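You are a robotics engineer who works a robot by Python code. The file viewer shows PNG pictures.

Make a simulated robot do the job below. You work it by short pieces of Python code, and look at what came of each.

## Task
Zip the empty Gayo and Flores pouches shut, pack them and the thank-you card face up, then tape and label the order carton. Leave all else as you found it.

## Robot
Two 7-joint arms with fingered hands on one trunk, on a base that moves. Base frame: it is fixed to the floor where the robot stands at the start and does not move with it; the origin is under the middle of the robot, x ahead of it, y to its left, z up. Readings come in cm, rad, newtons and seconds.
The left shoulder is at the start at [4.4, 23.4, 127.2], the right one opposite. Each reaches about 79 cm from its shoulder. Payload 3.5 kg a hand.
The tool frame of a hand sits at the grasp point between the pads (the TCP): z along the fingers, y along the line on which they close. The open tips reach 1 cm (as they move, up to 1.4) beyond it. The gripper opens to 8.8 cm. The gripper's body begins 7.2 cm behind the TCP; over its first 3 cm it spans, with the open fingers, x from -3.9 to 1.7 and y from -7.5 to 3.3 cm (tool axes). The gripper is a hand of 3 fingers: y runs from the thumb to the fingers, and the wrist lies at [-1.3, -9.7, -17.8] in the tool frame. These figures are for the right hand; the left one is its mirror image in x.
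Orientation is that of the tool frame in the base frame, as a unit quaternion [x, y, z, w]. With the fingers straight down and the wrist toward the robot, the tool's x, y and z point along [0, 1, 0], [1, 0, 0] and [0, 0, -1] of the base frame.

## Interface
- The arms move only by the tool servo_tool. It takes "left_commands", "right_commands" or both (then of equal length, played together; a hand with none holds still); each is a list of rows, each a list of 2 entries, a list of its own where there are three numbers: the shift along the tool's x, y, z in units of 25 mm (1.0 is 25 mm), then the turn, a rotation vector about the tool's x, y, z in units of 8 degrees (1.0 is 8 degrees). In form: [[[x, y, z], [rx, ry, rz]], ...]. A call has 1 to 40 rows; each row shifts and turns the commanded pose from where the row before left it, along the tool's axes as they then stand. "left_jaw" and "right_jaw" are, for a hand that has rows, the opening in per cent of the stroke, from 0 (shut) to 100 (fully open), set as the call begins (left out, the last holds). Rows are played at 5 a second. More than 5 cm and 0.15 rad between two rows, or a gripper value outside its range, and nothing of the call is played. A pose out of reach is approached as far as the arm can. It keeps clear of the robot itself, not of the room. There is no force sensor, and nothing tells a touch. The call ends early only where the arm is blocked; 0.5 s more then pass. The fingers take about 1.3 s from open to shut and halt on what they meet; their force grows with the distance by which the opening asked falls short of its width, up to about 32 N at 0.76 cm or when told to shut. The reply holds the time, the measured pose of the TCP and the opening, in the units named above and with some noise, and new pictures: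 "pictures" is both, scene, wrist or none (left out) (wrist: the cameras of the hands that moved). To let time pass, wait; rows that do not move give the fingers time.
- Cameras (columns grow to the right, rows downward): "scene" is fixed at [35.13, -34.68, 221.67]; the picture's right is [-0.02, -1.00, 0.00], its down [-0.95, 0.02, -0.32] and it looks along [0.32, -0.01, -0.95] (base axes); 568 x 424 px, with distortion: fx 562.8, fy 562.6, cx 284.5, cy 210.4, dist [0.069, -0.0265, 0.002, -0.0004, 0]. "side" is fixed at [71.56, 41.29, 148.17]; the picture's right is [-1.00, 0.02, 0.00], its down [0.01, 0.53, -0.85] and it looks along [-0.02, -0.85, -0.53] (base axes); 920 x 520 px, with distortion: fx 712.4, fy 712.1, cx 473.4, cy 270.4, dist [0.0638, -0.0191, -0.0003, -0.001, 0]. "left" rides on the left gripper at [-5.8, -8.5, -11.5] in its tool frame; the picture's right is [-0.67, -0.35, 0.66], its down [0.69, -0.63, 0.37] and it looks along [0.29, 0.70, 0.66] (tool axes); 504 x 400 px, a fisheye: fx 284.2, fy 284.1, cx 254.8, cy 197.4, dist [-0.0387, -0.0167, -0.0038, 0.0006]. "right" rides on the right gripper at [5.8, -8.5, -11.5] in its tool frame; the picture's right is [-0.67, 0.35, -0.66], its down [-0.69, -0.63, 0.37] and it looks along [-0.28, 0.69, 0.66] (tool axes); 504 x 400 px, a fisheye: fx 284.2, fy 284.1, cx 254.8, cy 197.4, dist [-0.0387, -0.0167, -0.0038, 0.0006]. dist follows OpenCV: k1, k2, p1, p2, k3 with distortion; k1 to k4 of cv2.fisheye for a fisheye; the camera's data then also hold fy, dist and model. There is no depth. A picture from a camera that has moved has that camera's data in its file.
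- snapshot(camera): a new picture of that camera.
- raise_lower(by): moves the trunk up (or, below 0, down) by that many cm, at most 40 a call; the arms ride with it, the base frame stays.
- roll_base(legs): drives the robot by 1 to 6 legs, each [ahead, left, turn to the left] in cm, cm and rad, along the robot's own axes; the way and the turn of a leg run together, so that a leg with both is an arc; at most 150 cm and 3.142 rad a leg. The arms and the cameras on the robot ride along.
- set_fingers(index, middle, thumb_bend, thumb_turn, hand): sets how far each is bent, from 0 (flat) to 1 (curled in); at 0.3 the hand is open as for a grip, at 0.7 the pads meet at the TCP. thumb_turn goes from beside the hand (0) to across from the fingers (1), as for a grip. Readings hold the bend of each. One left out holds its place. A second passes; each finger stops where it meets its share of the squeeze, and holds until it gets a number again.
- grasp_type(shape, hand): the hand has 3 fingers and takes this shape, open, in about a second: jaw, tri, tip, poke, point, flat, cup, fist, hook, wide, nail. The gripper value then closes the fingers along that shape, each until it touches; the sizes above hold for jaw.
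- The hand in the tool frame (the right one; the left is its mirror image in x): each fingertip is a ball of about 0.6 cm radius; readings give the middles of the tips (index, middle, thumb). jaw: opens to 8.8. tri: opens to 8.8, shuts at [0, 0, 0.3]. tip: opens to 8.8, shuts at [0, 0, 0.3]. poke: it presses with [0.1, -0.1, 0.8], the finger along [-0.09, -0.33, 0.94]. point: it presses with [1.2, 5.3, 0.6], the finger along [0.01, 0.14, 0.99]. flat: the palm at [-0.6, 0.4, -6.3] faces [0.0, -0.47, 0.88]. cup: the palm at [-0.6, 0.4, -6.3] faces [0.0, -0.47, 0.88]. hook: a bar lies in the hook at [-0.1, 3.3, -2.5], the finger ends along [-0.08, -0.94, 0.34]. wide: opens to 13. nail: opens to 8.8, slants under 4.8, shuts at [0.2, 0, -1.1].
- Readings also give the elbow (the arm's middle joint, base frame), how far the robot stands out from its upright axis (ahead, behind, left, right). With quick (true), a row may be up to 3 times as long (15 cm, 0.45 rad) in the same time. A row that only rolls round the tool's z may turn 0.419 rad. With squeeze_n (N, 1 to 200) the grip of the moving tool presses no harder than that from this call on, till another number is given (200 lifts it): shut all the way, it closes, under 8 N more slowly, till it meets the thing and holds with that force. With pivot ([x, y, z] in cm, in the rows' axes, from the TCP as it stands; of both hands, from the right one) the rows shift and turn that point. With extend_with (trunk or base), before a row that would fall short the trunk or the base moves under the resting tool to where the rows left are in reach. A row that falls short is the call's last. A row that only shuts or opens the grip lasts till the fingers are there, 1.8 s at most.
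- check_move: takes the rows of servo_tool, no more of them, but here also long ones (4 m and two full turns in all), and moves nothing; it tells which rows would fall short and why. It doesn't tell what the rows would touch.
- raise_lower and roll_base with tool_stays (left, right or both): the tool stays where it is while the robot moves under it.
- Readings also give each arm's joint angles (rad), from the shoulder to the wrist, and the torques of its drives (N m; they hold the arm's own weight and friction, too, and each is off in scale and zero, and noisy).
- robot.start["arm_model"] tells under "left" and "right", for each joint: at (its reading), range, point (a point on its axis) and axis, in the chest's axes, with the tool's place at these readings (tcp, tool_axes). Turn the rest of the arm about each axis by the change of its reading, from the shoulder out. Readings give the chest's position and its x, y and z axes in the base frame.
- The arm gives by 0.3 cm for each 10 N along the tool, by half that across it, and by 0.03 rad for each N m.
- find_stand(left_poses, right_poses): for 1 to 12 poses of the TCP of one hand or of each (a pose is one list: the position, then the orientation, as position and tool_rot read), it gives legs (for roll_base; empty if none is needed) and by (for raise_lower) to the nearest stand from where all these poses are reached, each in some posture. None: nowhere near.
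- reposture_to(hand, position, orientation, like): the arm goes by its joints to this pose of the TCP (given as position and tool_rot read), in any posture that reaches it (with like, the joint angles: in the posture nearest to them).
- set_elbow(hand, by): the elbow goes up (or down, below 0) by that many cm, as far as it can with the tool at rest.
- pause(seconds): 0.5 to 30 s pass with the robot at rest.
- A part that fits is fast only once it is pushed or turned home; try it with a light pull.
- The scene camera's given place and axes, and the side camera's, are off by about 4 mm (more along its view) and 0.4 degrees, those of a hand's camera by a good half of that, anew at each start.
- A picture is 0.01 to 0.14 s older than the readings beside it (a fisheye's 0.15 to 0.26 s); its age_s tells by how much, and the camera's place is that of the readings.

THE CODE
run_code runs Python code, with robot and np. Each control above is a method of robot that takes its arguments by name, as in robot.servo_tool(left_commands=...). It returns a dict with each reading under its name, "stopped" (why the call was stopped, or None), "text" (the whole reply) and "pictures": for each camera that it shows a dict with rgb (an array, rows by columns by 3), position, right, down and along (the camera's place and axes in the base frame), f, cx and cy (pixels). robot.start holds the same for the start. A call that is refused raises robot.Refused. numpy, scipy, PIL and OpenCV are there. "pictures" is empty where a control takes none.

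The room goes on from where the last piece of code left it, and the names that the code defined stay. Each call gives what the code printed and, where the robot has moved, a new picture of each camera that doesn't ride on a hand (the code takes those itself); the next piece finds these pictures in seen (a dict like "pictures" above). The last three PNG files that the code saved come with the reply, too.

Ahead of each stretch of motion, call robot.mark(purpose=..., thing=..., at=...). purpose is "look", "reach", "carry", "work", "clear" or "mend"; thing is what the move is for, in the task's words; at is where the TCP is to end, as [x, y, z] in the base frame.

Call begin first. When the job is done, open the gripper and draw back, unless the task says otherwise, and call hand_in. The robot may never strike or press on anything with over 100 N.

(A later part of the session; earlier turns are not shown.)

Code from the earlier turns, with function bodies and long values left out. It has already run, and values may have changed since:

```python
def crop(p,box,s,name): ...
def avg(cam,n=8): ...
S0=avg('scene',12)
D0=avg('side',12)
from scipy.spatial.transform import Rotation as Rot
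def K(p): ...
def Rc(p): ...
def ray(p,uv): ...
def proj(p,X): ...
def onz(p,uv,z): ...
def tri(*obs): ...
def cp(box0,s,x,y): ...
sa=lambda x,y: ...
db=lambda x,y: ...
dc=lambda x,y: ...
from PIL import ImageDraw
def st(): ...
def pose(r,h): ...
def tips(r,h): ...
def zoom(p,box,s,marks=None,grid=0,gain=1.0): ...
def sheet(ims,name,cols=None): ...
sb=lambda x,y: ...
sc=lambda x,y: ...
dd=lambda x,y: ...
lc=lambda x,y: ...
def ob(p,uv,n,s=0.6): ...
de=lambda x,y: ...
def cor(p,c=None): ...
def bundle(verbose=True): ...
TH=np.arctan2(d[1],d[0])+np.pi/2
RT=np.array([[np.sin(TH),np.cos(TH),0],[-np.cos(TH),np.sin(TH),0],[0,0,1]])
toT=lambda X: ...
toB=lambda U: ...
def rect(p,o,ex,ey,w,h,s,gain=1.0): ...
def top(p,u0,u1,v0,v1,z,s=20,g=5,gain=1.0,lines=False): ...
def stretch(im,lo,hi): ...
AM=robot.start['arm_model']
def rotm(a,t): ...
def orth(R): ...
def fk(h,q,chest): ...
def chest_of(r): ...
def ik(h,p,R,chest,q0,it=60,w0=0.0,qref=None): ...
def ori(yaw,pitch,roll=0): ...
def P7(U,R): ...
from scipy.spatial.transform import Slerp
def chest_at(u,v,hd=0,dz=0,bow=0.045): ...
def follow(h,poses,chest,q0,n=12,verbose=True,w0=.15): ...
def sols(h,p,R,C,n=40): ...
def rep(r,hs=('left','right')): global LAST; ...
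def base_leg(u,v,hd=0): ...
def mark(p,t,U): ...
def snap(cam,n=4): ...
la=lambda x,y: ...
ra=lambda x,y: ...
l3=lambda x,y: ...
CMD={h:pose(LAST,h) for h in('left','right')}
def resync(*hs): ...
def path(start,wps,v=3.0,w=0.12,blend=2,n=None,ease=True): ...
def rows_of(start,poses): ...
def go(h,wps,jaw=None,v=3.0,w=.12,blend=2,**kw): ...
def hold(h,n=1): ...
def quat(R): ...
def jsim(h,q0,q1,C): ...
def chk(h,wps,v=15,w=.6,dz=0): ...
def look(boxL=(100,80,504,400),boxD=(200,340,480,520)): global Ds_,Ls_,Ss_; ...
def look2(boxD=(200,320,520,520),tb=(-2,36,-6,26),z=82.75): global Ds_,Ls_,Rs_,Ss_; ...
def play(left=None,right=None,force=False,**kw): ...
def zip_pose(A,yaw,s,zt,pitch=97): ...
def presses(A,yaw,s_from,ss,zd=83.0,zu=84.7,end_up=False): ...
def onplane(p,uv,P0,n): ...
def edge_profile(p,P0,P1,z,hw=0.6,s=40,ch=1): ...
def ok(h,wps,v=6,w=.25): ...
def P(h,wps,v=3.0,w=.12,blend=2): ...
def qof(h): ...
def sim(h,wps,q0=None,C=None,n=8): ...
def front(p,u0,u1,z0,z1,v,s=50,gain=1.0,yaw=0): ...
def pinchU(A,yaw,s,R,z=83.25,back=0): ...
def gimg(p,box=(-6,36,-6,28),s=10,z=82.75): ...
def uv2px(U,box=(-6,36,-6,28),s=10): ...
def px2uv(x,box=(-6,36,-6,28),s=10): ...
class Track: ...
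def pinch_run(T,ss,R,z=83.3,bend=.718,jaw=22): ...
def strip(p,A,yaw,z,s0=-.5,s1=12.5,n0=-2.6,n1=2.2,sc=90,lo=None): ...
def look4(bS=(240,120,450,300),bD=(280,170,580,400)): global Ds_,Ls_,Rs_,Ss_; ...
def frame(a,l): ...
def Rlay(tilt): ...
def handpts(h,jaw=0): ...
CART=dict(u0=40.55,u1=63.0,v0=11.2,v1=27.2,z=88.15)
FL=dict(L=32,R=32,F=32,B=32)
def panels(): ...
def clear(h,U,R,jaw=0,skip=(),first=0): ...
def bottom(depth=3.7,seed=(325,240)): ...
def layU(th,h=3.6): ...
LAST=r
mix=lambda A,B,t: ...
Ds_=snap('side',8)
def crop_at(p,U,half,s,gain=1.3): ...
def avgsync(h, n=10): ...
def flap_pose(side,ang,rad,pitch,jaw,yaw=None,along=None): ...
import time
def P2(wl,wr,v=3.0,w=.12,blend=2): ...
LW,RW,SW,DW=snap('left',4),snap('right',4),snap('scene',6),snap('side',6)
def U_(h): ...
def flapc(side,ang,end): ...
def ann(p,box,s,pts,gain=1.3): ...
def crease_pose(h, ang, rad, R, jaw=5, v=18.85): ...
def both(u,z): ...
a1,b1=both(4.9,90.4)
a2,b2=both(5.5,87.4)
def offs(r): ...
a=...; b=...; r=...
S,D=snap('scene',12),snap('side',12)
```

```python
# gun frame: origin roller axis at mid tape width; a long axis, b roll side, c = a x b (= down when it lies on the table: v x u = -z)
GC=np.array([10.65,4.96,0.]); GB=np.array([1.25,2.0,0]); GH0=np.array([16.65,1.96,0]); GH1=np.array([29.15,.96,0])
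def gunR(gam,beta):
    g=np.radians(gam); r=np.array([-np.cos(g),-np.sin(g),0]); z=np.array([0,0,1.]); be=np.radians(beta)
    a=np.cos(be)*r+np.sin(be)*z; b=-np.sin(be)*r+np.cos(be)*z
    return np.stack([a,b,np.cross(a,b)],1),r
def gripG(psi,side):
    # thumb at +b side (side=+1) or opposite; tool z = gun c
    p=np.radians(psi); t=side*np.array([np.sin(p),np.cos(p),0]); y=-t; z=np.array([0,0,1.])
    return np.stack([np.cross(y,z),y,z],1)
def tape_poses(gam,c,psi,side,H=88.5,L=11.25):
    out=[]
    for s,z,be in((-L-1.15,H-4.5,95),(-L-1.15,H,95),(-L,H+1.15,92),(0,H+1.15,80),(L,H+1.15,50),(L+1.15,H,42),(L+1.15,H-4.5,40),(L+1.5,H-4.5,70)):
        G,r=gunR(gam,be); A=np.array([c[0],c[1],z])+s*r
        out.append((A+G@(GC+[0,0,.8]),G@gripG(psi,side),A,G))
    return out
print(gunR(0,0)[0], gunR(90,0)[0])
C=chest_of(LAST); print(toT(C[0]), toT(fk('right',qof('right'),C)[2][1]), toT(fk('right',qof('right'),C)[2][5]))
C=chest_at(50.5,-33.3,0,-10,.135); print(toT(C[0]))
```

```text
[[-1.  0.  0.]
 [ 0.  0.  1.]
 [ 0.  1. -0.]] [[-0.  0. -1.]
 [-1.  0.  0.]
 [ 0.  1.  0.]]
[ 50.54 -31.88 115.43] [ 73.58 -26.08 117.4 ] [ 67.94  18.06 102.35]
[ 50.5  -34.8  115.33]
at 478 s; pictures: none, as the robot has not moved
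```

```python
def chest2(u,v,hd=0,dz=-10):
    Rz=rotm([0,0,1],TH+np.radians(hd)); return toB([u,v,125.33+dz])+Rz@np.array([-1.5-.29*dz,0,0]),Rz@rotm([0,1,0],.045-.009*dz)
def shoulder(C,h): return toT(C[0]+C[1]@np.array([3.7,23.5*(1 if h=='left' else -1),2]))
def wristU(U,Rt,h='right'): return U+Rt@np.array([-1.3*(1 if h=='right' else -1),-9.7,-17.8])
def signd(X):
    o,a,b=panels()['sign']; s=np.clip((X-o)@a/(a@a),0,1);t=np.clip((X-o)@b/(b@b),0,1); return np.linalg.norm(X-o-s*a-t*b)
import itertools
res=[]
for gam in(0,30,45,60,75,90):
  best=[]
  for c in((52,15),(56,15),(52,18)):
    for side,psi in itertools.product((1,-1),(-25,0,20,45,60)):
        T=tape_poses(gam,c,psi,side)
        Wr=np.array([wristU(t[0],t[1]) for t in T])
        if Wr[:,2].min()<86 and (Wr[Wr[:,2]<86][:,1]>-6).any(): continue
        sg=min(min(signd(t[0])-6.5 for t in T),min(signd(w)-5 for w in Wr))
        if sg<1.5: continue
        hp=np.array([t[2]+t[3]@x for t in T for x in(GH1,GH0)])
        for u,v,hd,dz in itertools.product(range(30,80,5),range(-45,-20,4),(-20,-10,0,10,20),(0,-10)):
            C=chest2(u,v,hd,dz); sh=shoulder(C,'right'); d=np.linalg.norm(Wr-sh,axis=1)
            m=min(56-d.max(),d.min()-28)
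            if m<0: continue
            f=np.array([-np.sin(np.radians(hd)),np.cos(np.radians(hd))]); l=np.array([-f[1],f[0]])
            def boxd(X,rad): 
                e=X[:,:2]-[u,v]; return (np.hypot(np.maximum(e@f-18,0),np.maximum(abs(e@l)-15,0))-rad).min()
            m2=min(boxd(hp,2),boxd(Wr,6),np.linalg.norm(hp-shoulder(C,'left'),axis=1).min()-12)
            if m2<2: continue
            best.append((round(min(m,m2-2),1),gam,c,side,psi,u,v,hd,dz,round(sg,1)))
  best.sort(reverse=True); print(gam,len(best)); 
  for x in best[:5]: print('   ',x)
  res+=best
```

```text
0 3268
    (np.float64(10.1), 0, (52, 18), 1, 0, 40, -41, 0, -10, np.float64(13.2))
    (np.float64(9.9), 0, (56, 15), 1, -25, 50, -41, 0, -10, np.float64(16.1))
    (np.float64(9.9), 0, (56, 15), 1, -25, 50, -45, 10, -10, np.float64(16.1))
    (np.float64(9.9), 0, (52, 18), 1, 45, 30, -37, -10, -10, np.float64(13.2))
    (np.float64(9.9), 0, (52, 18), 1, 20, 35, -37, -10, -10, np.float64(13.2))
30 2808
    (np.float64(10.1), 30, (52, 18), -1, 0, 45, -45, 20, -10, np.float64(7.9))
    (np.float64(10.1), 30, (52, 15), 1, 20, 65, -41, 20, -10, np.float64(10.5))
    (np.float64(10.0), 30, (56, 15), 1, 20, 70, -41, 20, -10, np.float64(10.8))
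    (np.float64(9.8), 30, (52, 18), 1, -25, 70, -33, 20, -10, np.float64(7.9))
    (np.float64(9.8), 30, (52, 15), 1, 60, 60, -45, 20, -10, np.float64(10.5))
45 1291
    (np.float64(7.8), 45, (52, 15), -1, 0, 60, -45, 20, -10, np.float64(7.1))
    (np.float64(7.5), 45, (52, 18), -1, -25, 55, -45, 20, -10, np.float64(4.5))
    (np.float64(7.2), 45, (56, 15), -1, -25, 65, -45, 20, -10, np.float64(7.4))
    (np.float64(7.2), 45, (52, 18), -1, 0, 60, -41, 20, -10, np.float64(4.5))
    (np.float64(7.1), 45, (56, 15), -1, 0, 65, -45, 20, -10, np.float64(7.4))
60 424
    (np.float64(4.6), 60, (52, 18), -1, 20, 65, -37, 20, -10, np.float64(1.8))
    (np.float64(4.6), 60, (52, 18), -1, 0, 60, -41, 20, -10, np.float64(1.8))
    (np.float64(4.5), 60, (52, 15), -1, 0, 70, -41, 20, -10, np.float64(4.4))
    (np.float64(4.4), 60, (52, 18), -1, -25, 65, -41, 20, -10, np.float64(1.8))
    (np.float64(4.3), 60, (52, 18), -1, 20, 75, -33, 20, -10, np.float64(1.8))
75 67
    (np.float64(2.3), 75, (56, 15), -1, 20, 30, -33, 20, -10, np.float64(2.9))
    (np.float64(2.3), 75, (56, 15), -1, 0, 30, -33, 20, -10, np.float64(2.9))
    (np.float64(2.0), 75, (56, 15), -1, 20, 70, -37, 20, -10, np.float64(2.9))
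    (np.float64(1.8), 75, (52, 15), -1, 0, 65, -41, 20, -10, np.float64(2.6))
    (np.float64(1.7), 75, (56, 15), -1, 20, 55, -41, 20, -10, np.float64(2.9))
90 100
    (np.float64(5.5), 90, (56, 15), -1, -25, 30, -21, 20, 0, np.float64(2.2))
    (np.float64(5.0), 90, (56, 15), -1, 0, 30, -29, 20, -10, np.float64(2.2))
    (np.float64(4.9), 90, (56, 15), -1, 0, 30, -25, 20, -10, np.float64(2.2))
    (np.float64(4.5), 90, (56, 15), -1, 0, 30, -25, 10, -10, np.float64(2.2))
    (np.float64(4.4), 90, (56, 15), -1, 0, 30, -21, 20, -10, np.float64(2.2))
at 478 s; pictures: none, as the robot has not moved
```

```python
def boxann(p,box,s,C,ex,gain=1.2):
    im=zoom(p,box,s,None,0,gain); d=ImageDraw.Draw(im)
    (x0,x1),(y0,y1),(z0,z1)=ex
    V=[np.array([x,y,z]) for x in(x0,x1) for y in(y0,y1) for z in(z0,z1)]
    for i in range(8):
        for j in range(i):
            if (V[i]!=V[j]).sum()==1:
                pp=proj(cor(p),[C[0]+C[1]@(V[i]*t+V[j]*(1-t)) for t in np.linspace(0,1,8)])
                d.line([((x-box[0])*s,(y-box[1])*s) for x,y in pp],fill='red')
    return im
C=chest_of(LAST)
ex=((-10,11),(-16,16),(-19,10))
sheet([boxann(SW,(60,230,400,424),2.6,C,ex),boxann(DW,(560,40,920,520),1.8,C,ex)],'a.png',2)
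print(toT(np.array(DW['position'])),toT(np.array(SW['position'])))
```

```text
[-22.43 -36.03 148.17] [ 61.08 -24.83 221.67]
at 478 s; pictures: a.png
```

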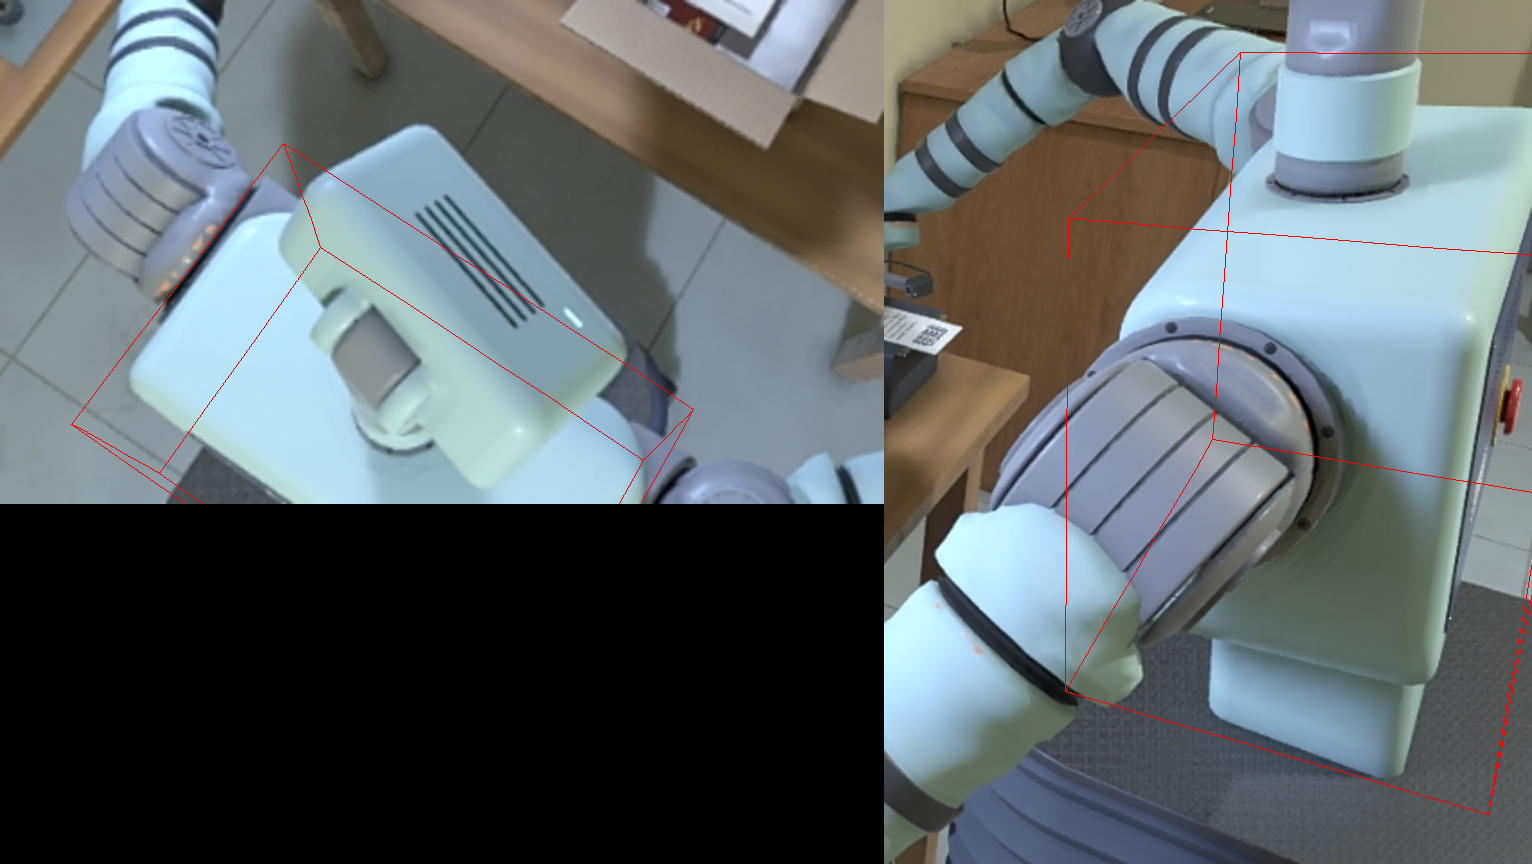

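```python
def on_u(p,uv,u):
    d=ray(p,uv)@RT; o=toT(np.array(p['position'])); return o+d*(u-o[0])/d[0]
q=cor(DW)
for nm,uv,u in(('chest top front',(693,215),36.5),('chest top back',(888,217),36.5),('chest bot back',(866,420),36.5),('chest bot mid',(730,392),36.5),('waist bot front',(742,437),42),('waist bot back',(843,470),42),('platform front-left',(612,440),37),('platform left',(790,517),37)):
    print(nm,on_u(q,uv,u).round(1))
ex=((-9,8),(-14,14),(-20,7))
sheet([boxann(SW,(60,230,400,424),2.6,C,ex),boxann(Ds_,(560,40,920,520),1.8,C,ex)],'b.png',2)
```

```text
chest top front [ 36.5 -22.4 118.6]
chest top back [ 36.5 -36.9 122.4]
chest bot back [ 36.5 -40.4 102.9]
chest bot mid [ 36.5 -29.  100.8]
waist bot front [ 42.  -30.6  90.9]
waist bot back [ 42.  -40.5  91.6]
platform front-left [ 37.  -17.8  87.7]
platform left [ 37.  -37.3  87.4]
at 478 s; pictures: b.png
```

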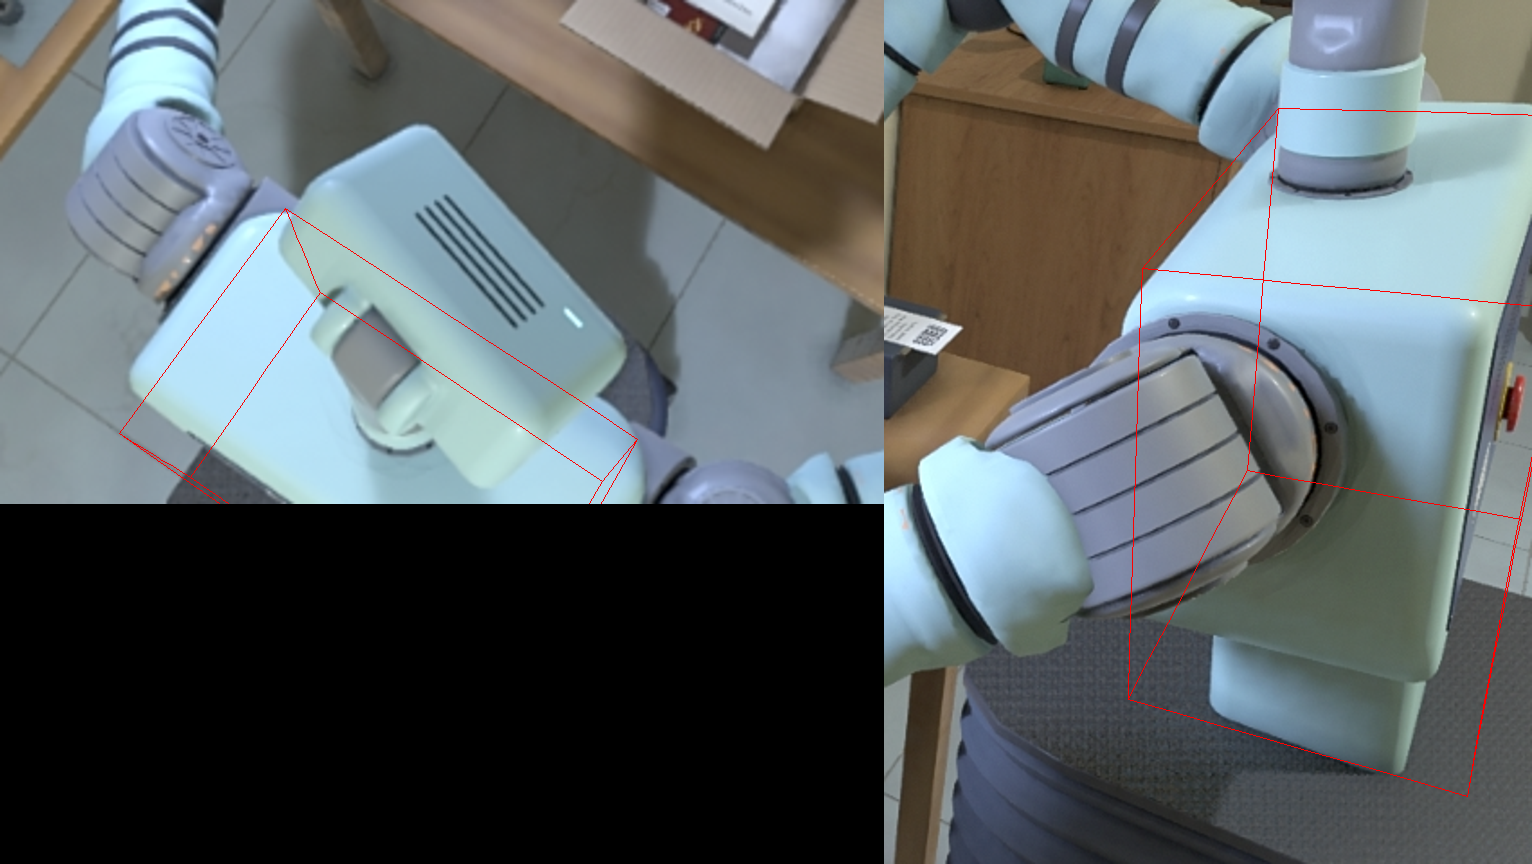

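```python
def chestd(X,C):
    e=(toB(X)-C[0])@C[1] if X.ndim==1 else (np.array([toB(x) for x in X])-C[0])@C[1]
    e=np.atleast_2d(e); return np.linalg.norm(np.maximum(np.abs(e-[0,0,-7])-[9,14.5,13],0),axis=1).min()
def platd(X,u,v,hd,dz):
    f=np.array([-np.sin(np.radians(hd)),np.cos(np.radians(hd))]); l=np.array([-f[1],f[0]]); e=X[:,:2]-[u,v]
    return np.linalg.norm(np.c_[np.maximum(e@f-17.5,0),np.maximum(abs(e@l)-14.5,0),np.maximum(X[:,2]-(101+dz),0)],axis=1).min()
res=[]
for gam in(60,70,80,90):
  best=[]
  for c in((52,15),(56,15),(52,16.5),(56,16.5)):
    for side,psi in itertools.product((-1,),(-25,0,20,45)):
        T=tape_poses(gam,c,psi,side)
        Wr=np.array([wristU(t[0],t[1]) for t in T])
        sg=min(min(signd(t[0])-7.5 for t in T),min(signd(w)-5 for w in Wr))
        if sg<.5: continue
        hp=np.array([t[2]+t[3]@x for t in T[3:] for x in(GH1,GH0)])
        G,r=gunR(gam,0); lft=G[:,2]; WL=np.array([c[0],c[1],104])+lft*16+r*5
        for u,v,hd,dz in itertools.product(range(35,75,5),range(-41,-25,3),(-10,0,10,20,30),(-10,)):
            C=chest2(u,v,hd,dz); sh=shoulder(C,'right'); d=np.linalg.norm(Wr-sh,axis=1); sl=shoulder(C,'left')
            m=min(56-d.max(),d.min()-28,55-np.linalg.norm(WL-sl))
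            if m<0: continue
            sd=(sl-[c[0],c[1],0])@lft
            m2=min(chestd(hp,C)-2,platd(hp,u,v,hd,dz)-2,platd(Wr,u,v,hd,dz)-6,chestd(Wr,C)-6,sd-8)
            if m2<2: continue
            best.append((round(float(min(m,m2-2)),1),gam,c,side,psi,u,v,hd,dz,round(float(sg),1),round(float(sd))))
  best.sort(reverse=True); print(gam,len(best)); 
  for x in best[:6]: print('   ',x)
  res+=best
```

```text
60 38
    (2.8, 60, (52, 16.5), -1, 45, 35, -29, 0, -10, 2.1, 15)
    (2.7, 60, (56, 16.5), -1, 45, 40, -29, 0, -10, 2.4, 14)
    (2.2, 60, (56, 16.5), -1, 20, 35, -29, -10, -10, 2.4, 19)
    (1.8, 60, (56, 15), -1, 45, 40, -32, 0, -10, 3.7, 13)
    (1.6, 60, (52, 15), -1, 45, 35, -32, 0, -10, 3.4, 14)
    (1.5, 60, (56, 15), -1, 20, 35, -29, -10, -10, 3.7, 20)
70 98
    (2.3, 70, (52, 16.5), -1, 45, 45, -32, 10, -10, 0.8, 13)
    (2.1, 70, (56, 16.5), -1, 45, 50, -32, 10, -10, 1.1, 12)
    (2.1, 70, (52, 15), -1, 0, 35, -35, 0, -10, 2.1, 23)
    (2.0, 70, (56, 15), -1, 20, 40, -32, 0, -10, 2.4, 23)
    (2.0, 70, (56, 15), -1, 0, 40, -35, 0, -10, 2.4, 22)
    (2.0, 70, (52, 15), -1, 20, 35, -32, 0, -10, 2.1, 24)
80 66
    (2.2, 80, (56, 15), -1, 20, 50, -35, 10, -10, 1.6, 21)
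    (2.2, 80, (52, 15), -1, 20, 45, -35, 10, -10, 1.2, 22)
    (1.8, 80, (56, 15), -1, 20, 45, -35, 10, -10, 1.6, 26)
    (1.7, 80, (56, 15), -1, 0, 50, -38, 10, -10, 1.6, 21)
    (1.7, 80, (52, 15), -1, 20, 50, -35, 20, -10, 1.2, 16)
    (1.7, 80, (52, 15), -1, 0, 45, -38, 10, -10, 1.2, 22)
90 103
    (3.6, 90, (56, 15), -1, 20, 35, -26, 20, -10, 1.2, 45)
    (3.4, 90, (56, 15), -1, 20, 35, -26, 10, -10, 1.2, 45)
    (3.3, 90, (56, 15), -1, 45, 35, -26, 20, -10, 1.2, 45)
    (3.1, 90, (56, 15), -1, 0, 35, -29, 10, -10, 1.2, 45)
    (2.5, 90, (56, 15), -1, 0, 35, -26, 0, -10, 1.2, 44)
    (2.4, 90, (56, 15), -1, 20, 35, -29, 20, -10, 1.2, 45)
at 478 s; pictures: none, as the robot has not moved
```

```python
GT=np.array([[0,1,0],[1,0,0],[0,0,-1.]]).T   # gun axes lying on the table (a=+v,b=+u,c=down)
GT=np.stack([np.array([0,1.,0]),np.array([1.,0,0]),np.array([0,0,-1.])],1)
GA0=np.array([81.04,22.65,82.9])
def runik(h,seq,C,q0,n=5):
    q=np.array(q0); rg=np.array(AM[h]['range']); out=[]; p0,R0,_,_=fk(h,q,C); worst=0; mm=9
    for U,Rt in seq:
        p,R=toB(U),RT@Rt; sl=Slerp([0,1],Rot.from_matrix([R0,R]))
        for t in np.linspace(0,1,n+1)[1:]:
            q,e,Pj=ik(h,p0+(p-p0)*t,sl(t).as_matrix(),C,q,it=14,w0=.15); worst=max(worst,e); mm=min(mm,np.min(np.minimum(q-rg[:,0],rg[:,1]-q)))
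        out.append((q.copy(),toT(Pj[3]),toT(Pj[5]))); p0,R0=p,R
    return worst,mm,out
t0=time.time()
for gam,c,psi,st in [(75,(54,15),30,(48,-33,12)),(65,(54,15),30,(44,-33,8)),(85,(54,14.5),30,(46,-33,15)),(75,(54,15),30,(50.5,-33.3,0)),(75,(54,15),15,(46,-35,12)),(75,(54,15),40,(46,-32,12))]:
    C=chest2(*st); T=tape_poses(gam,c,psi,-1)
    pick=(GA0+GT@(GC+[0,0,-.8]),GT@gripG(psi,-1))
    seq=[(np.array([72,18,100.]),RT.T@ori(20,85)),(pick[0]+[0,0,8],pick[1]),pick,(pick[0]+[-2,-2,12],pick[1]),(T[0][0]+[4,0,12],T[0][1])]+[(t[0],t[1]) for t in T]
    w,mm,out=runik('right',seq,C,qof('right'))
    print(gam,c,psi,st,'err %.2f margin %.2f'%(w,mm))
    for i in(2,4,5,8,11,12): print('    ',i,out[i][0].round(2),'elb',out[i][1].round(0),'wr',out[i][2].round(0))
print(time.time()-t0)
```

```text
75 (54, 15) 30 (48, -33, 12) err 2.17 margin 0.03
     2 [ 1.46  1.18 -1.88  1.22 -2.32  1.23 -1.58] elb [ 86.   4. 117.] wr [ 78.  27. 101.]
     4 [ 0.53  1.03 -0.4   1.59 -2.45 -0.29 -1.36] elb [ 91.  -5. 101.] wr [ 77.  20. 101.]
     5 [ 0.67  0.93 -0.84  1.33 -1.96 -0.69 -1.65] elb [ 87.  -2. 100.] wr [73. 20. 89.]
     8 [ 0.54  1.18 -0.96  2.02 -1.41 -0.92 -2.42] elb [ 93.  -6. 104.] wr [69.  7. 94.]
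     11 [ 0.07  0.86 -0.87  2.09 -2.38 -0.99 -2.69] elb [ 91. -18.  94.] wr [66. -7. 85.]
     12 [-0.01  0.81 -0.71  2.16 -2.1  -0.73 -2.57] elb [ 91. -20.  93.] wr [66. -6. 87.]
65 (54, 15) 30 (44, -33, 8) err 2.87 margin 0.03
     2 [ 1.46  1.1  -1.88  1.07 -2.24  1.16 -1.69] elb [ 83.   3. 116.] wr [ 78.  27. 101.]
     4 [ 0.45  0.97 -0.26  1.64 -2.49 -0.19 -1.46] elb [ 88. -10.  99.] wr [ 78.  17. 101.]
     5 [ 0.54  0.9  -0.66  1.4  -1.97 -0.6  -1.79] elb [86. -8. 98.] wr [74. 17. 89.]
     8 [ 0.4   1.11 -0.78  2.05 -1.37 -0.84 -2.6 ] elb [ 91. -12. 101.] wr [68.  5. 94.]
     11 [-0.01  0.73 -0.77  2.09 -2.48 -0.89 -2.74] elb [ 85. -23.  91.] wr [62. -8. 85.]
     12 [-0.09  0.64 -0.6   2.16 -2.22 -0.61 -2.63] elb [ 84. -26.  90.] wr [62. -8. 87.]
85 (54, 14.5) 30 (46, -33, 15) err 0.15 margin 0.03
     2 [ 1.39  1.3  -1.83  1.26 -2.33  1.2  -1.59] elb [ 85.   4. 117.] wr [ 78.  27. 101.]
     4 [ 0.61  1.19 -0.59  1.51 -2.4  -0.57 -1.1 ] elb [ 89.  -2. 105.] wr [ 76.  23. 101.]
     5 [ 0.77  1.02 -1.06  1.24 -1.98 -0.9  -1.36] elb [ 84.   1. 103.] wr [72. 23. 89.]
     8 [ 0.66  1.37 -1.17  1.98 -1.53 -1.1  -2.04] elb [ 91.  -3. 109.] wr [71.  9. 94.]
     11 [ 0.18  1.17 -1.06  2.09 -2.18 -1.34 -2.55] elb [ 92. -11. 101.] wr [69. -5. 85.]
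     12 [ 0.16  1.21 -0.98  2.16 -1.87 -1.14 -2.34] elb [ 93. -11. 102.] wr [69. -4. 87.]
75 (54, 15) 30 (50.5, -33.3, 0) err 0.45 margin 0.03
     2 [ 1.56  0.74 -1.94  0.88 -2.17  1.23 -1.72] elb [ 84.   2. 115.] wr [ 78.  27. 101.]
     4 [ 0.92  0.8  -0.76  1.37 -2.41 -0.33 -1.39] elb [ 91.  -5. 102.] wr [ 77.  20. 101.]
     5 [ 1.01  0.64 -1.16  1.04 -1.93 -0.75 -1.56] elb [ 86.  -3. 101.] wr [73. 20. 89.]
     8 [ 0.91  0.91 -1.23  1.83 -1.38 -0.86 -2.44] elb [ 93.  -7. 103.] wr [69.  7. 94.]
     11 [ 0.41  0.72 -1.12  1.96 -2.32 -0.93 -2.72] elb [ 91. -18.  92.] wr [66. -7. 85.]
     12 [ 0.29  0.66 -0.92  2.02 -2.1  -0.61 -2.6 ] elb [ 90. -21.  90.] wr [66. -6. 87.]
75 (54, 15) 15 (46, -35, 12) err 0.00 margin 0.05
     2 [ 1.44  1.03 -1.89  0.89 -2.17  1.34 -1.63] elb [ 80.   4. 115.] wr [ 77.  30. 101.]
     4 [ 0.6   1.15 -0.49  1.57 -2.54 -0.18 -1.01] elb [ 90.  -6. 105.] wr [ 77.  19. 103.]
     5 [ 0.7   1.   -0.86  1.35 -1.95 -0.5  -1.48] elb [ 86.  -4. 102.] wr [73. 19. 91.]
     8 [ 0.56  1.27 -0.94  2.05 -1.21 -0.82 -2.34] elb [ 92.  -8. 106.] wr [69.  6. 96.]
     11 [ 0.3   1.04 -1.18  2.13 -1.85 -1.22 -2.77] elb [ 91. -14.  98.] wr [65. -9. 85.]
     12 [ 0.24  1.08 -1.01  2.23 -1.48 -1.01 -2.64] elb [ 92. -15.  99.] wr [66. -8. 89.]
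75 (54, 15) 40 (46, -32, 12) err 1.43 margin 0.03
     2 [ 1.4   1.3  -1.82  1.32 -2.37  1.1  -1.66] elb [ 87.   3. 117.] wr [ 79.  26. 101.]
     4 [ 0.52  1.08 -0.45  1.55 -2.34 -0.53 -1.45] elb [ 90.  -4. 102.] wr [ 77.  21. 100.]
     5 [ 0.67  0.96 -0.9   1.27 -1.96 -0.91 -1.63] elb [ 86.  -1. 100.] wr [73. 21. 88.]
     8 [ 0.58  1.25 -1.04  1.98 -1.52 -1.09 -2.34] elb [ 92.  -5. 106.] wr [70.  8. 93.]
     11 [ 0.06  0.94 -0.86  2.09 -2.45 -1.1  -2.7 ] elb [ 91. -16.  95.] wr [66. -5. 85.]
     12 [ 0.02  0.93 -0.77  2.14 -2.13 -0.92 -2.54] elb [ 91. -17.  95.] wr [66. -4. 87.]
1.7542846202850342
at 478 s; pictures: none, as the robot has not moved
```

```python
def chk(h,seq):
    ps=[(toB(U),RT@Rt) for U,Rt in seq]
    return robot.check_move(**{h+'_commands':rows_of(CMD[h],ps)})['text']
for gam,c,psi in[(80,(51,15),30),(80,(51,15),22),(75,(51,15),25),(85,(51,14.5),30),(90,(51,14),30)]:
    T=tape_poses(gam,c,psi,-1); pick=(GA0+GT@(GC+[0,0,-.8]),GT@gripG(psi,-1))
    seq=[(np.array([60,18,96.]),RT.T@ori(70,87)),(np.array([72,18,100.]),RT.T@ori(20,85)),(pick[0]+[0,0,8],pick[1]),pick,(pick[0]+[-2,-2,12],pick[1]),(T[0][0]+[4,0,12],T[0][1])]+[(t[0],t[1]) for t in T]
    print(gam,c,psi,chk('right',seq)[:400])
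    w,mm,out=runik('right',seq,chest_of(LAST),qof('right')); print('  err %.2f margin %.2f'%(w,mm))
    for i in(3,5,6,9,12,13): print('    ',i,out[i][0].round(2),'elb',out[i][1].round(0),'wr',out[i][2].round(0))
```

```text
80 (51, 15) 30 right hand would fall short: row 2 (row 2: joint 3, 5 at its end (1 is at the shoulder); short by 6.1 cm and 0.419 rad; another posture of the arm reaches the last pose; with extend_with the robot looks for a place from which the rows are in reach)
right fingertips at the last pose, as now bent (base frame): [[66.2, -39.2, 96.6], [67.0, -40.0, 95.8], [65.7, -38.7, 95.0]]
  err 2.73 margin 0.03
     3 [ 1.56  0.73 -1.94  0.87 -2.17  1.23 -1.72] elb [ 84.   2. 115.] wr [ 78.  27. 101.]
     5 [ 1.04  0.74 -0.89  1.28 -2.38 -0.4  -1.33] elb [ 88.  -3. 104.] wr [ 73.  22. 101.]
     6 [ 1.12  0.52 -1.29  0.89 -1.92 -0.83 -1.44] elb [ 82.  -1. 102.] wr [69. 22. 89.]
     9 [ 1.    0.84 -1.3   1.76 -1.43 -0.86 -2.35] elb [ 91.  -5. 103.] wr [67.  9. 94.]
     12 [ 0.52  0.7  -1.22  1.91 -2.28 -0.97 -2.68] elb [ 91. -15.  93.] wr [65. -5. 85.]
     13 [ 0.42  0.67 -1.03  1.98 -2.04 -0.67 -2.57] elb [ 90. -17.  91.] wr [65. -5. 87.]
80 (51, 15) 22 right hand would fall short: row 2 (row 2: joint 3, 5 at its end (1 is at the shoulder); short by 6.1 cm and 0.419 rad; another posture of the arm reaches the last pose; with extend_with the robot looks for a place from which the rows are in reach)
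right fingertips at the last pose, as now bent (base frame): [[66.3, -39.3, 96.6], [67.1, -40.0, 95.6], [65.6, -38.7, 95.1]]
  err 2.73 margin 0.03
     3 [ 1.55  0.66 -1.94  0.75 -2.14  1.32 -1.71] elb [ 82.   3. 114.] wr [ 77.  28. 101.]
     5 [ 1.04  0.76 -0.87  1.34 -2.44 -0.26 -1.22] elb [ 89.  -3. 104.] wr [ 73.  21. 102.]
     6 [ 1.1   0.57 -1.26  0.99 -1.92 -0.67 -1.44] elb [ 83.  -1. 102.] wr [69. 21. 90.]
     9 [ 0.98  0.85 -1.27  1.82 -1.3  -0.78 -2.41] elb [ 91.  -5. 103.] wr [67.  8. 95.]
     12 [ 0.69  0.75 -1.45  1.95 -1.9  -1.11 -2.81] elb [ 91. -11.  95.] wr [64. -7. 85.]
     13 [ 0.54  0.74 -1.19  2.04 -1.65 -0.78 -2.72] elb [ 91. -15.  94.] wr [65. -6. 88.]
75 (51, 15) 25 right hand would fall short: row 2 (row 2: joint 3, 5 at its end (1 is at the shoulder); short by 6.1 cm and 0.419 rad; another posture of the arm reaches the last pose; with extend_with the robot looks for a place from which the rows are in reach)
right fingertips at the last pose, as now bent (base frame): [[67.1, -38.6, 96.6], [67.8, -39.4, 95.6], [66.5, -38.0, 95.0]]
  err 2.73 margin 0.03
     3 [ 1.56  0.69 -1.94  0.8  -2.15  1.29 -1.71] elb [ 83.   3. 114.] wr [ 78.  28. 101.]
     5 [ 0.92  0.72 -0.7   1.41 -2.49 -0.16 -1.4 ] elb [ 89.  -5. 101.] wr [ 74.  20. 102.]
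     6 [ 1.    0.58 -1.1   1.08 -1.94 -0.61 -1.64] elb [ 84.  -3. 100.] wr [70. 20. 90.]
     9 [ 0.92  0.83 -1.22  1.84 -1.24 -0.81 -2.57] elb [ 91.  -6. 102.] wr [66.  7. 94.]
     12 [ 1.24  0.58 -2.09  1.93 -1.13 -1.83 -2.91] elb [ 83.  -0. 104.] wr [63. -7. 85.]
     13 [ 1.19  0.69 -1.93  2.02 -0.91 -1.68 -2.61] elb [ 86.  -1. 104.] wr [63. -6. 88.]
85 (51, 14.5) 30 right hand would fall short: row 2 (row 2: joint 3, 5 at its end (1 is at the shoulder); short by 6.1 cm and 0.419 rad; another posture of the arm reaches the last pose; with extend_with the robot looks for a place from which the rows are in reach)
right fingertips at the last pose, as now bent (base frame): [[65.1, -39.6, 96.6], [66.0, -40.3, 95.8], [64.5, -39.2, 95.0]]
  err 2.73 margin 0.03
     3 [ 1.56  0.73 -1.94  0.87 -2.17  1.23 -1.72] elb [ 84.   2. 115.] wr [ 78.  27. 101.]
     5 [ 1.14  0.74 -1.03  1.21 -2.32 -0.53 -1.22] elb [ 87.  -1. 106.] wr [ 73.  23. 101.]
     6 [ 1.18  0.47 -1.41  0.78 -1.91 -0.94 -1.28] elb [ 80.   0. 103.] wr [69. 23. 89.]
     9 [ 1.06  0.85 -1.37  1.73 -1.52 -0.89 -2.19] elb [ 91.  -4. 105.] wr [68.  9. 94.]
     12 [ 0.6   0.78 -1.3   1.91 -2.24 -1.07 -2.59] elb [ 92. -13.  95.] wr [66. -5. 85.]
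     13 [ 0.56  0.78 -1.17  1.98 -1.95 -0.8  -2.47] elb [ 92. -14.  95.] wr [66. -4. 87.]
90 (51, 14) 30 right hand would fall short: row 2 (row 2: joint 3, 5 at its end (1 is at the shoulder); short by 6.1 cm and 0.419 rad; another posture of the arm reaches the last pose; with extend_with the robot looks for a place from which the rows are in reach)
right fingertips at the last pose, as now bent (base frame): [[64.0, -40.1, 96.6], [64.9, -40.8, 95.8], [63.4, -39.8, 95.0]]
  err 2.73 margin 0.03
     3 [ 1.56  0.73 -1.94  0.87 -2.17  1.23 -1.72] elb [ 84.   2. 115.] wr [ 78.  27. 101.]
     5 [ 1.23  0.73 -1.19  1.14 -2.24 -0.66 -1.13] elb [ 86.   0. 107.] wr [ 72.  24. 101.]
     6 [ 1.23  0.41 -1.5   0.66 -1.91 -1.05 -1.12] elb [ 77.   1. 103.] wr [68. 24. 89.]
     9 [ 1.12  0.85 -1.44  1.69 -1.59 -0.93 -2.03] elb [ 90.  -3. 106.] wr [68. 10. 94.]
     12 [ 0.7   0.84 -1.4   1.91 -2.19 -1.18 -2.5 ] elb [ 93. -11.  97.] wr [68. -4. 85.]
     13 [ 0.69  0.86 -1.32  1.97 -1.9  -0.92 -2.36] elb [ 93. -12.  98.] wr [68. -3. 87.]
at 478 s; pictures: scene, side
```

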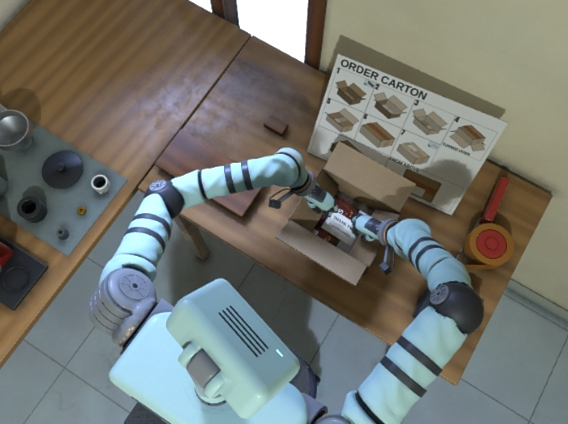

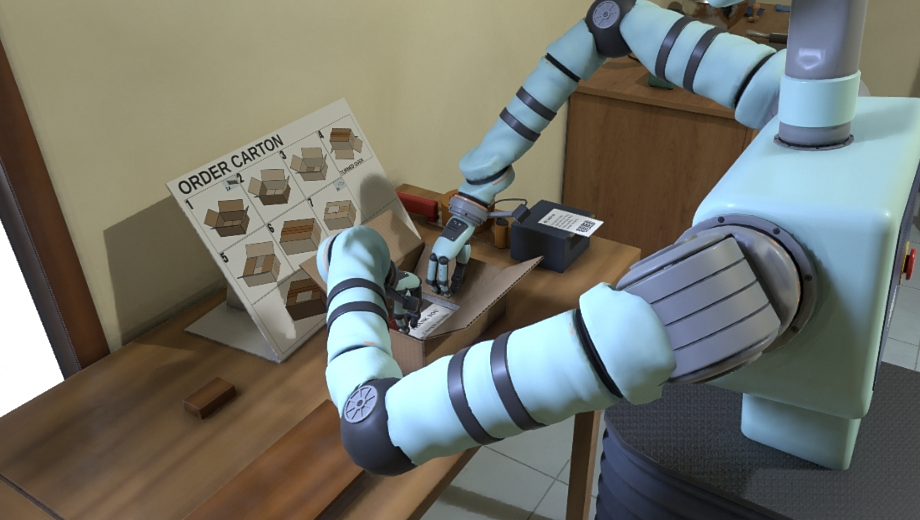

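```python
def wire(p,box,s,segs,gain=1.4,col='lime'):
    im=zoom(p,box,s,None,20,gain); d=ImageDraw.Draw(im)
    for A,B in segs:
        pp=proj(cor(p),[toB(np.array(A)*(1-t)+np.array(B)*t) for t in np.linspace(0,1,25)])
        for x,y in pp: X=(x-box[0]+.5)*s;Y=(y-box[1]+.5)*s; d.ellipse([X-1,Y-1,X+1,Y+1],fill=col)
    return im
def boxsegs(c,gam,Lh,Wh,z0,z1):
    Rz=rotm([0,0,1],np.radians(gam)); P4=[np.array([c[0],c[1],0])+Rz@np.array([a*Lh,b*Wh,0]) for a,b in((-1,-1),(1,-1),(1,1),(-1,1))]
    s=[]
    for i in range(4):
        A,B=P4[i],P4[(i+1)%4]; s+=[(A+[0,0,z0],B+[0,0,z0]),(A+[0,0,z1],B+[0,0,z1]),(A+[0,0,z0],A+[0,0,z1])]
    return s
sg=boxsegs((51.78,19.2),0,11.22,8,79.85,88.15)
sheet([wire(LW,(210,80,440,330),4,sg),wire(RW,(70,80,300,330),4,sg),wire(DW,(320,220,540,400),4.2,sg),wire(SW,(270,150,420,290),6,sg)],'a.png',2)
```

```text
at 478 s; pictures: a.png
```

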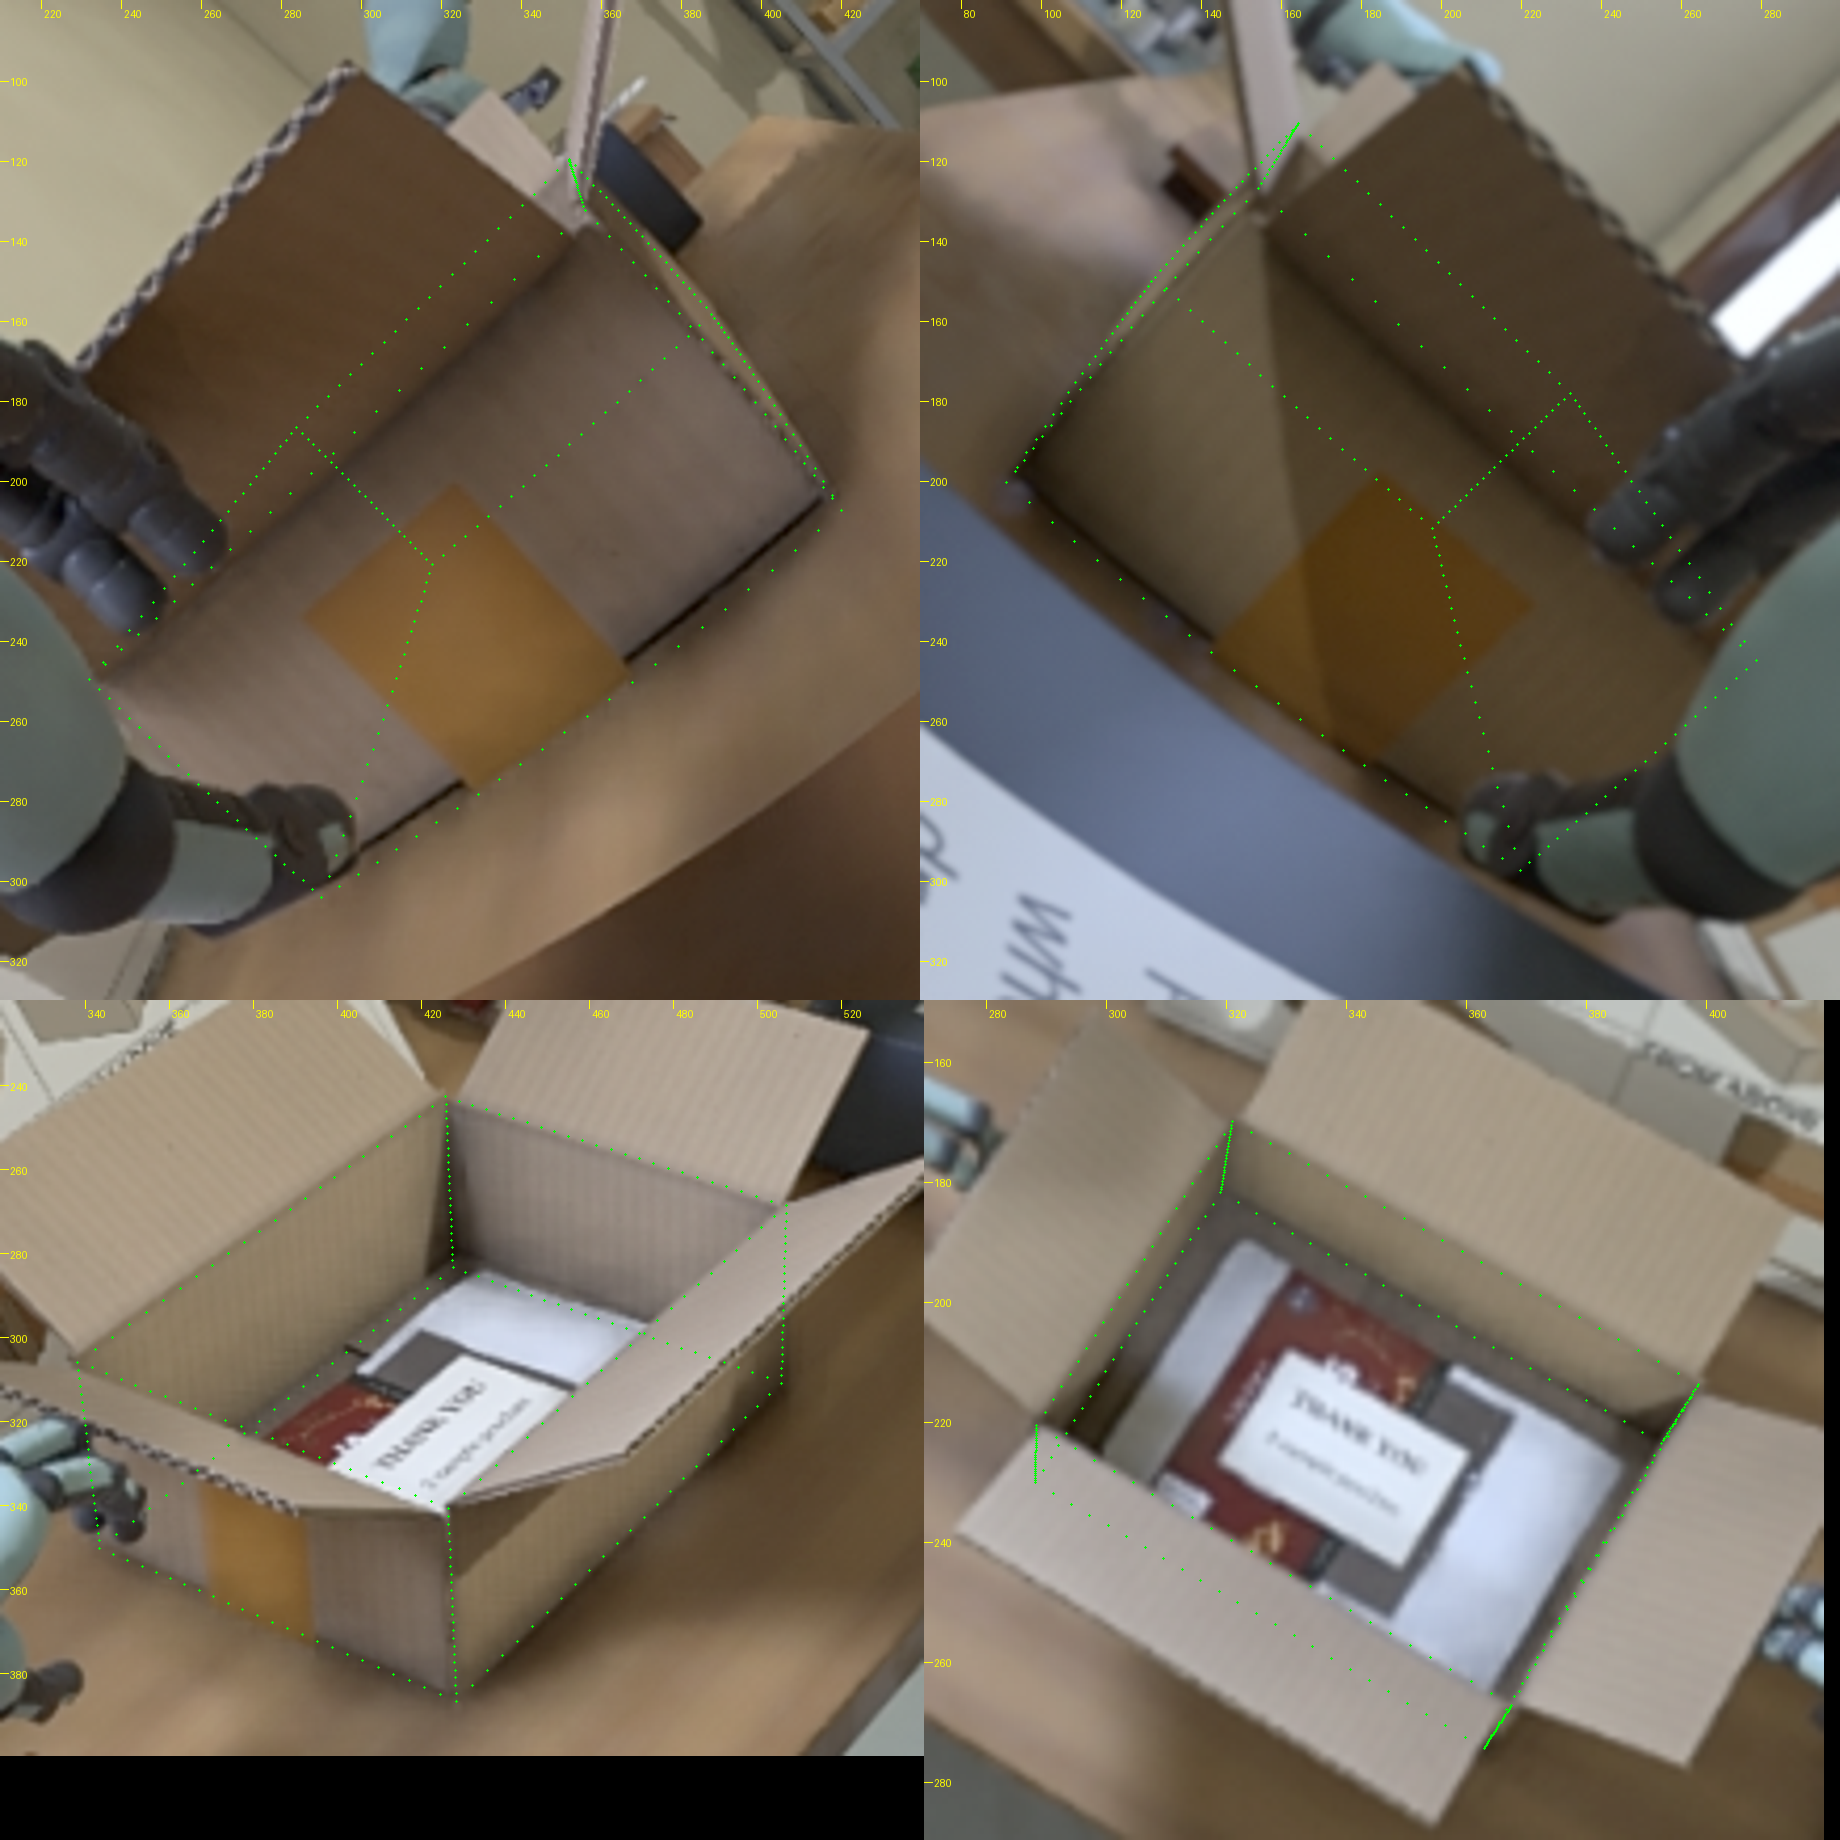

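```python
a1,b1=both(5.5,87.6); a2,b2=both(4.6,91.8)
mark('clear','short flaps of the carton',b2[0][0])
a,b=P2(a1+a2,b1+b2,1.5,.09,1); r=play(left=a,right=b)
L,Rr,S,D=snap('left',3),snap('right',3),snap('scene',4),snap('side',4)
def flapc(side,ang,end):
    c=CART; a=np.radians(ang)
    s=1 if side=='L' else -1; return np.array([(c['u0']+.2 if s>0 else c['u1']-.2)+s*7.7*np.cos(a),c['v0']+.6 if end==0 else c['v1']-.6,87.8+7.7*np.sin(a)])
pts=[(a,flapc(sd,a,e)) for sd in'LR' for e in(0,1) for a in(-10,0,10,20,30)]
sheet([ann(L,(180,40,460,330),3,pts),ann(Rr,(40,40,320,330),3,pts),ann(S,(270,150,410,290),6,pts),ann(D,(360,210,520,360),5.3,pts)],'a.png',2)
```

```text
t 479.9 stopped: None
  left tcp [45.19 18.89 91.85] z [ 0.06  0.01 -1.  ] y [0.98 0.18 0.06] w 0.23 bend [0.67, 0.68, 0.69, 1.0] 
     q [ 1.06  0.7  -0.75  1.58  1.87 -1.39 -0.13] elb [ 14.  -2. 104.]
  right tcp [58.64 18.86 91.81] z [-0.05  0.01 -1.  ] y [-0.98  0.17  0.05] w 0.7 bend [0.69, 0.68, 0.67, 1.0] 
     q [ 2.13  0.7  -2.48  1.59 -2.49 -0.56 -1.73] elb [ 79.   1. 130.]
   off left [0.34 0.04 0.05] [-0.11 -0.58  0.16]
   off right [0.09 0.01 0.01] [-0.04 -0.17  0.18]
at 480 s; pictures: scene, side, a.png
```

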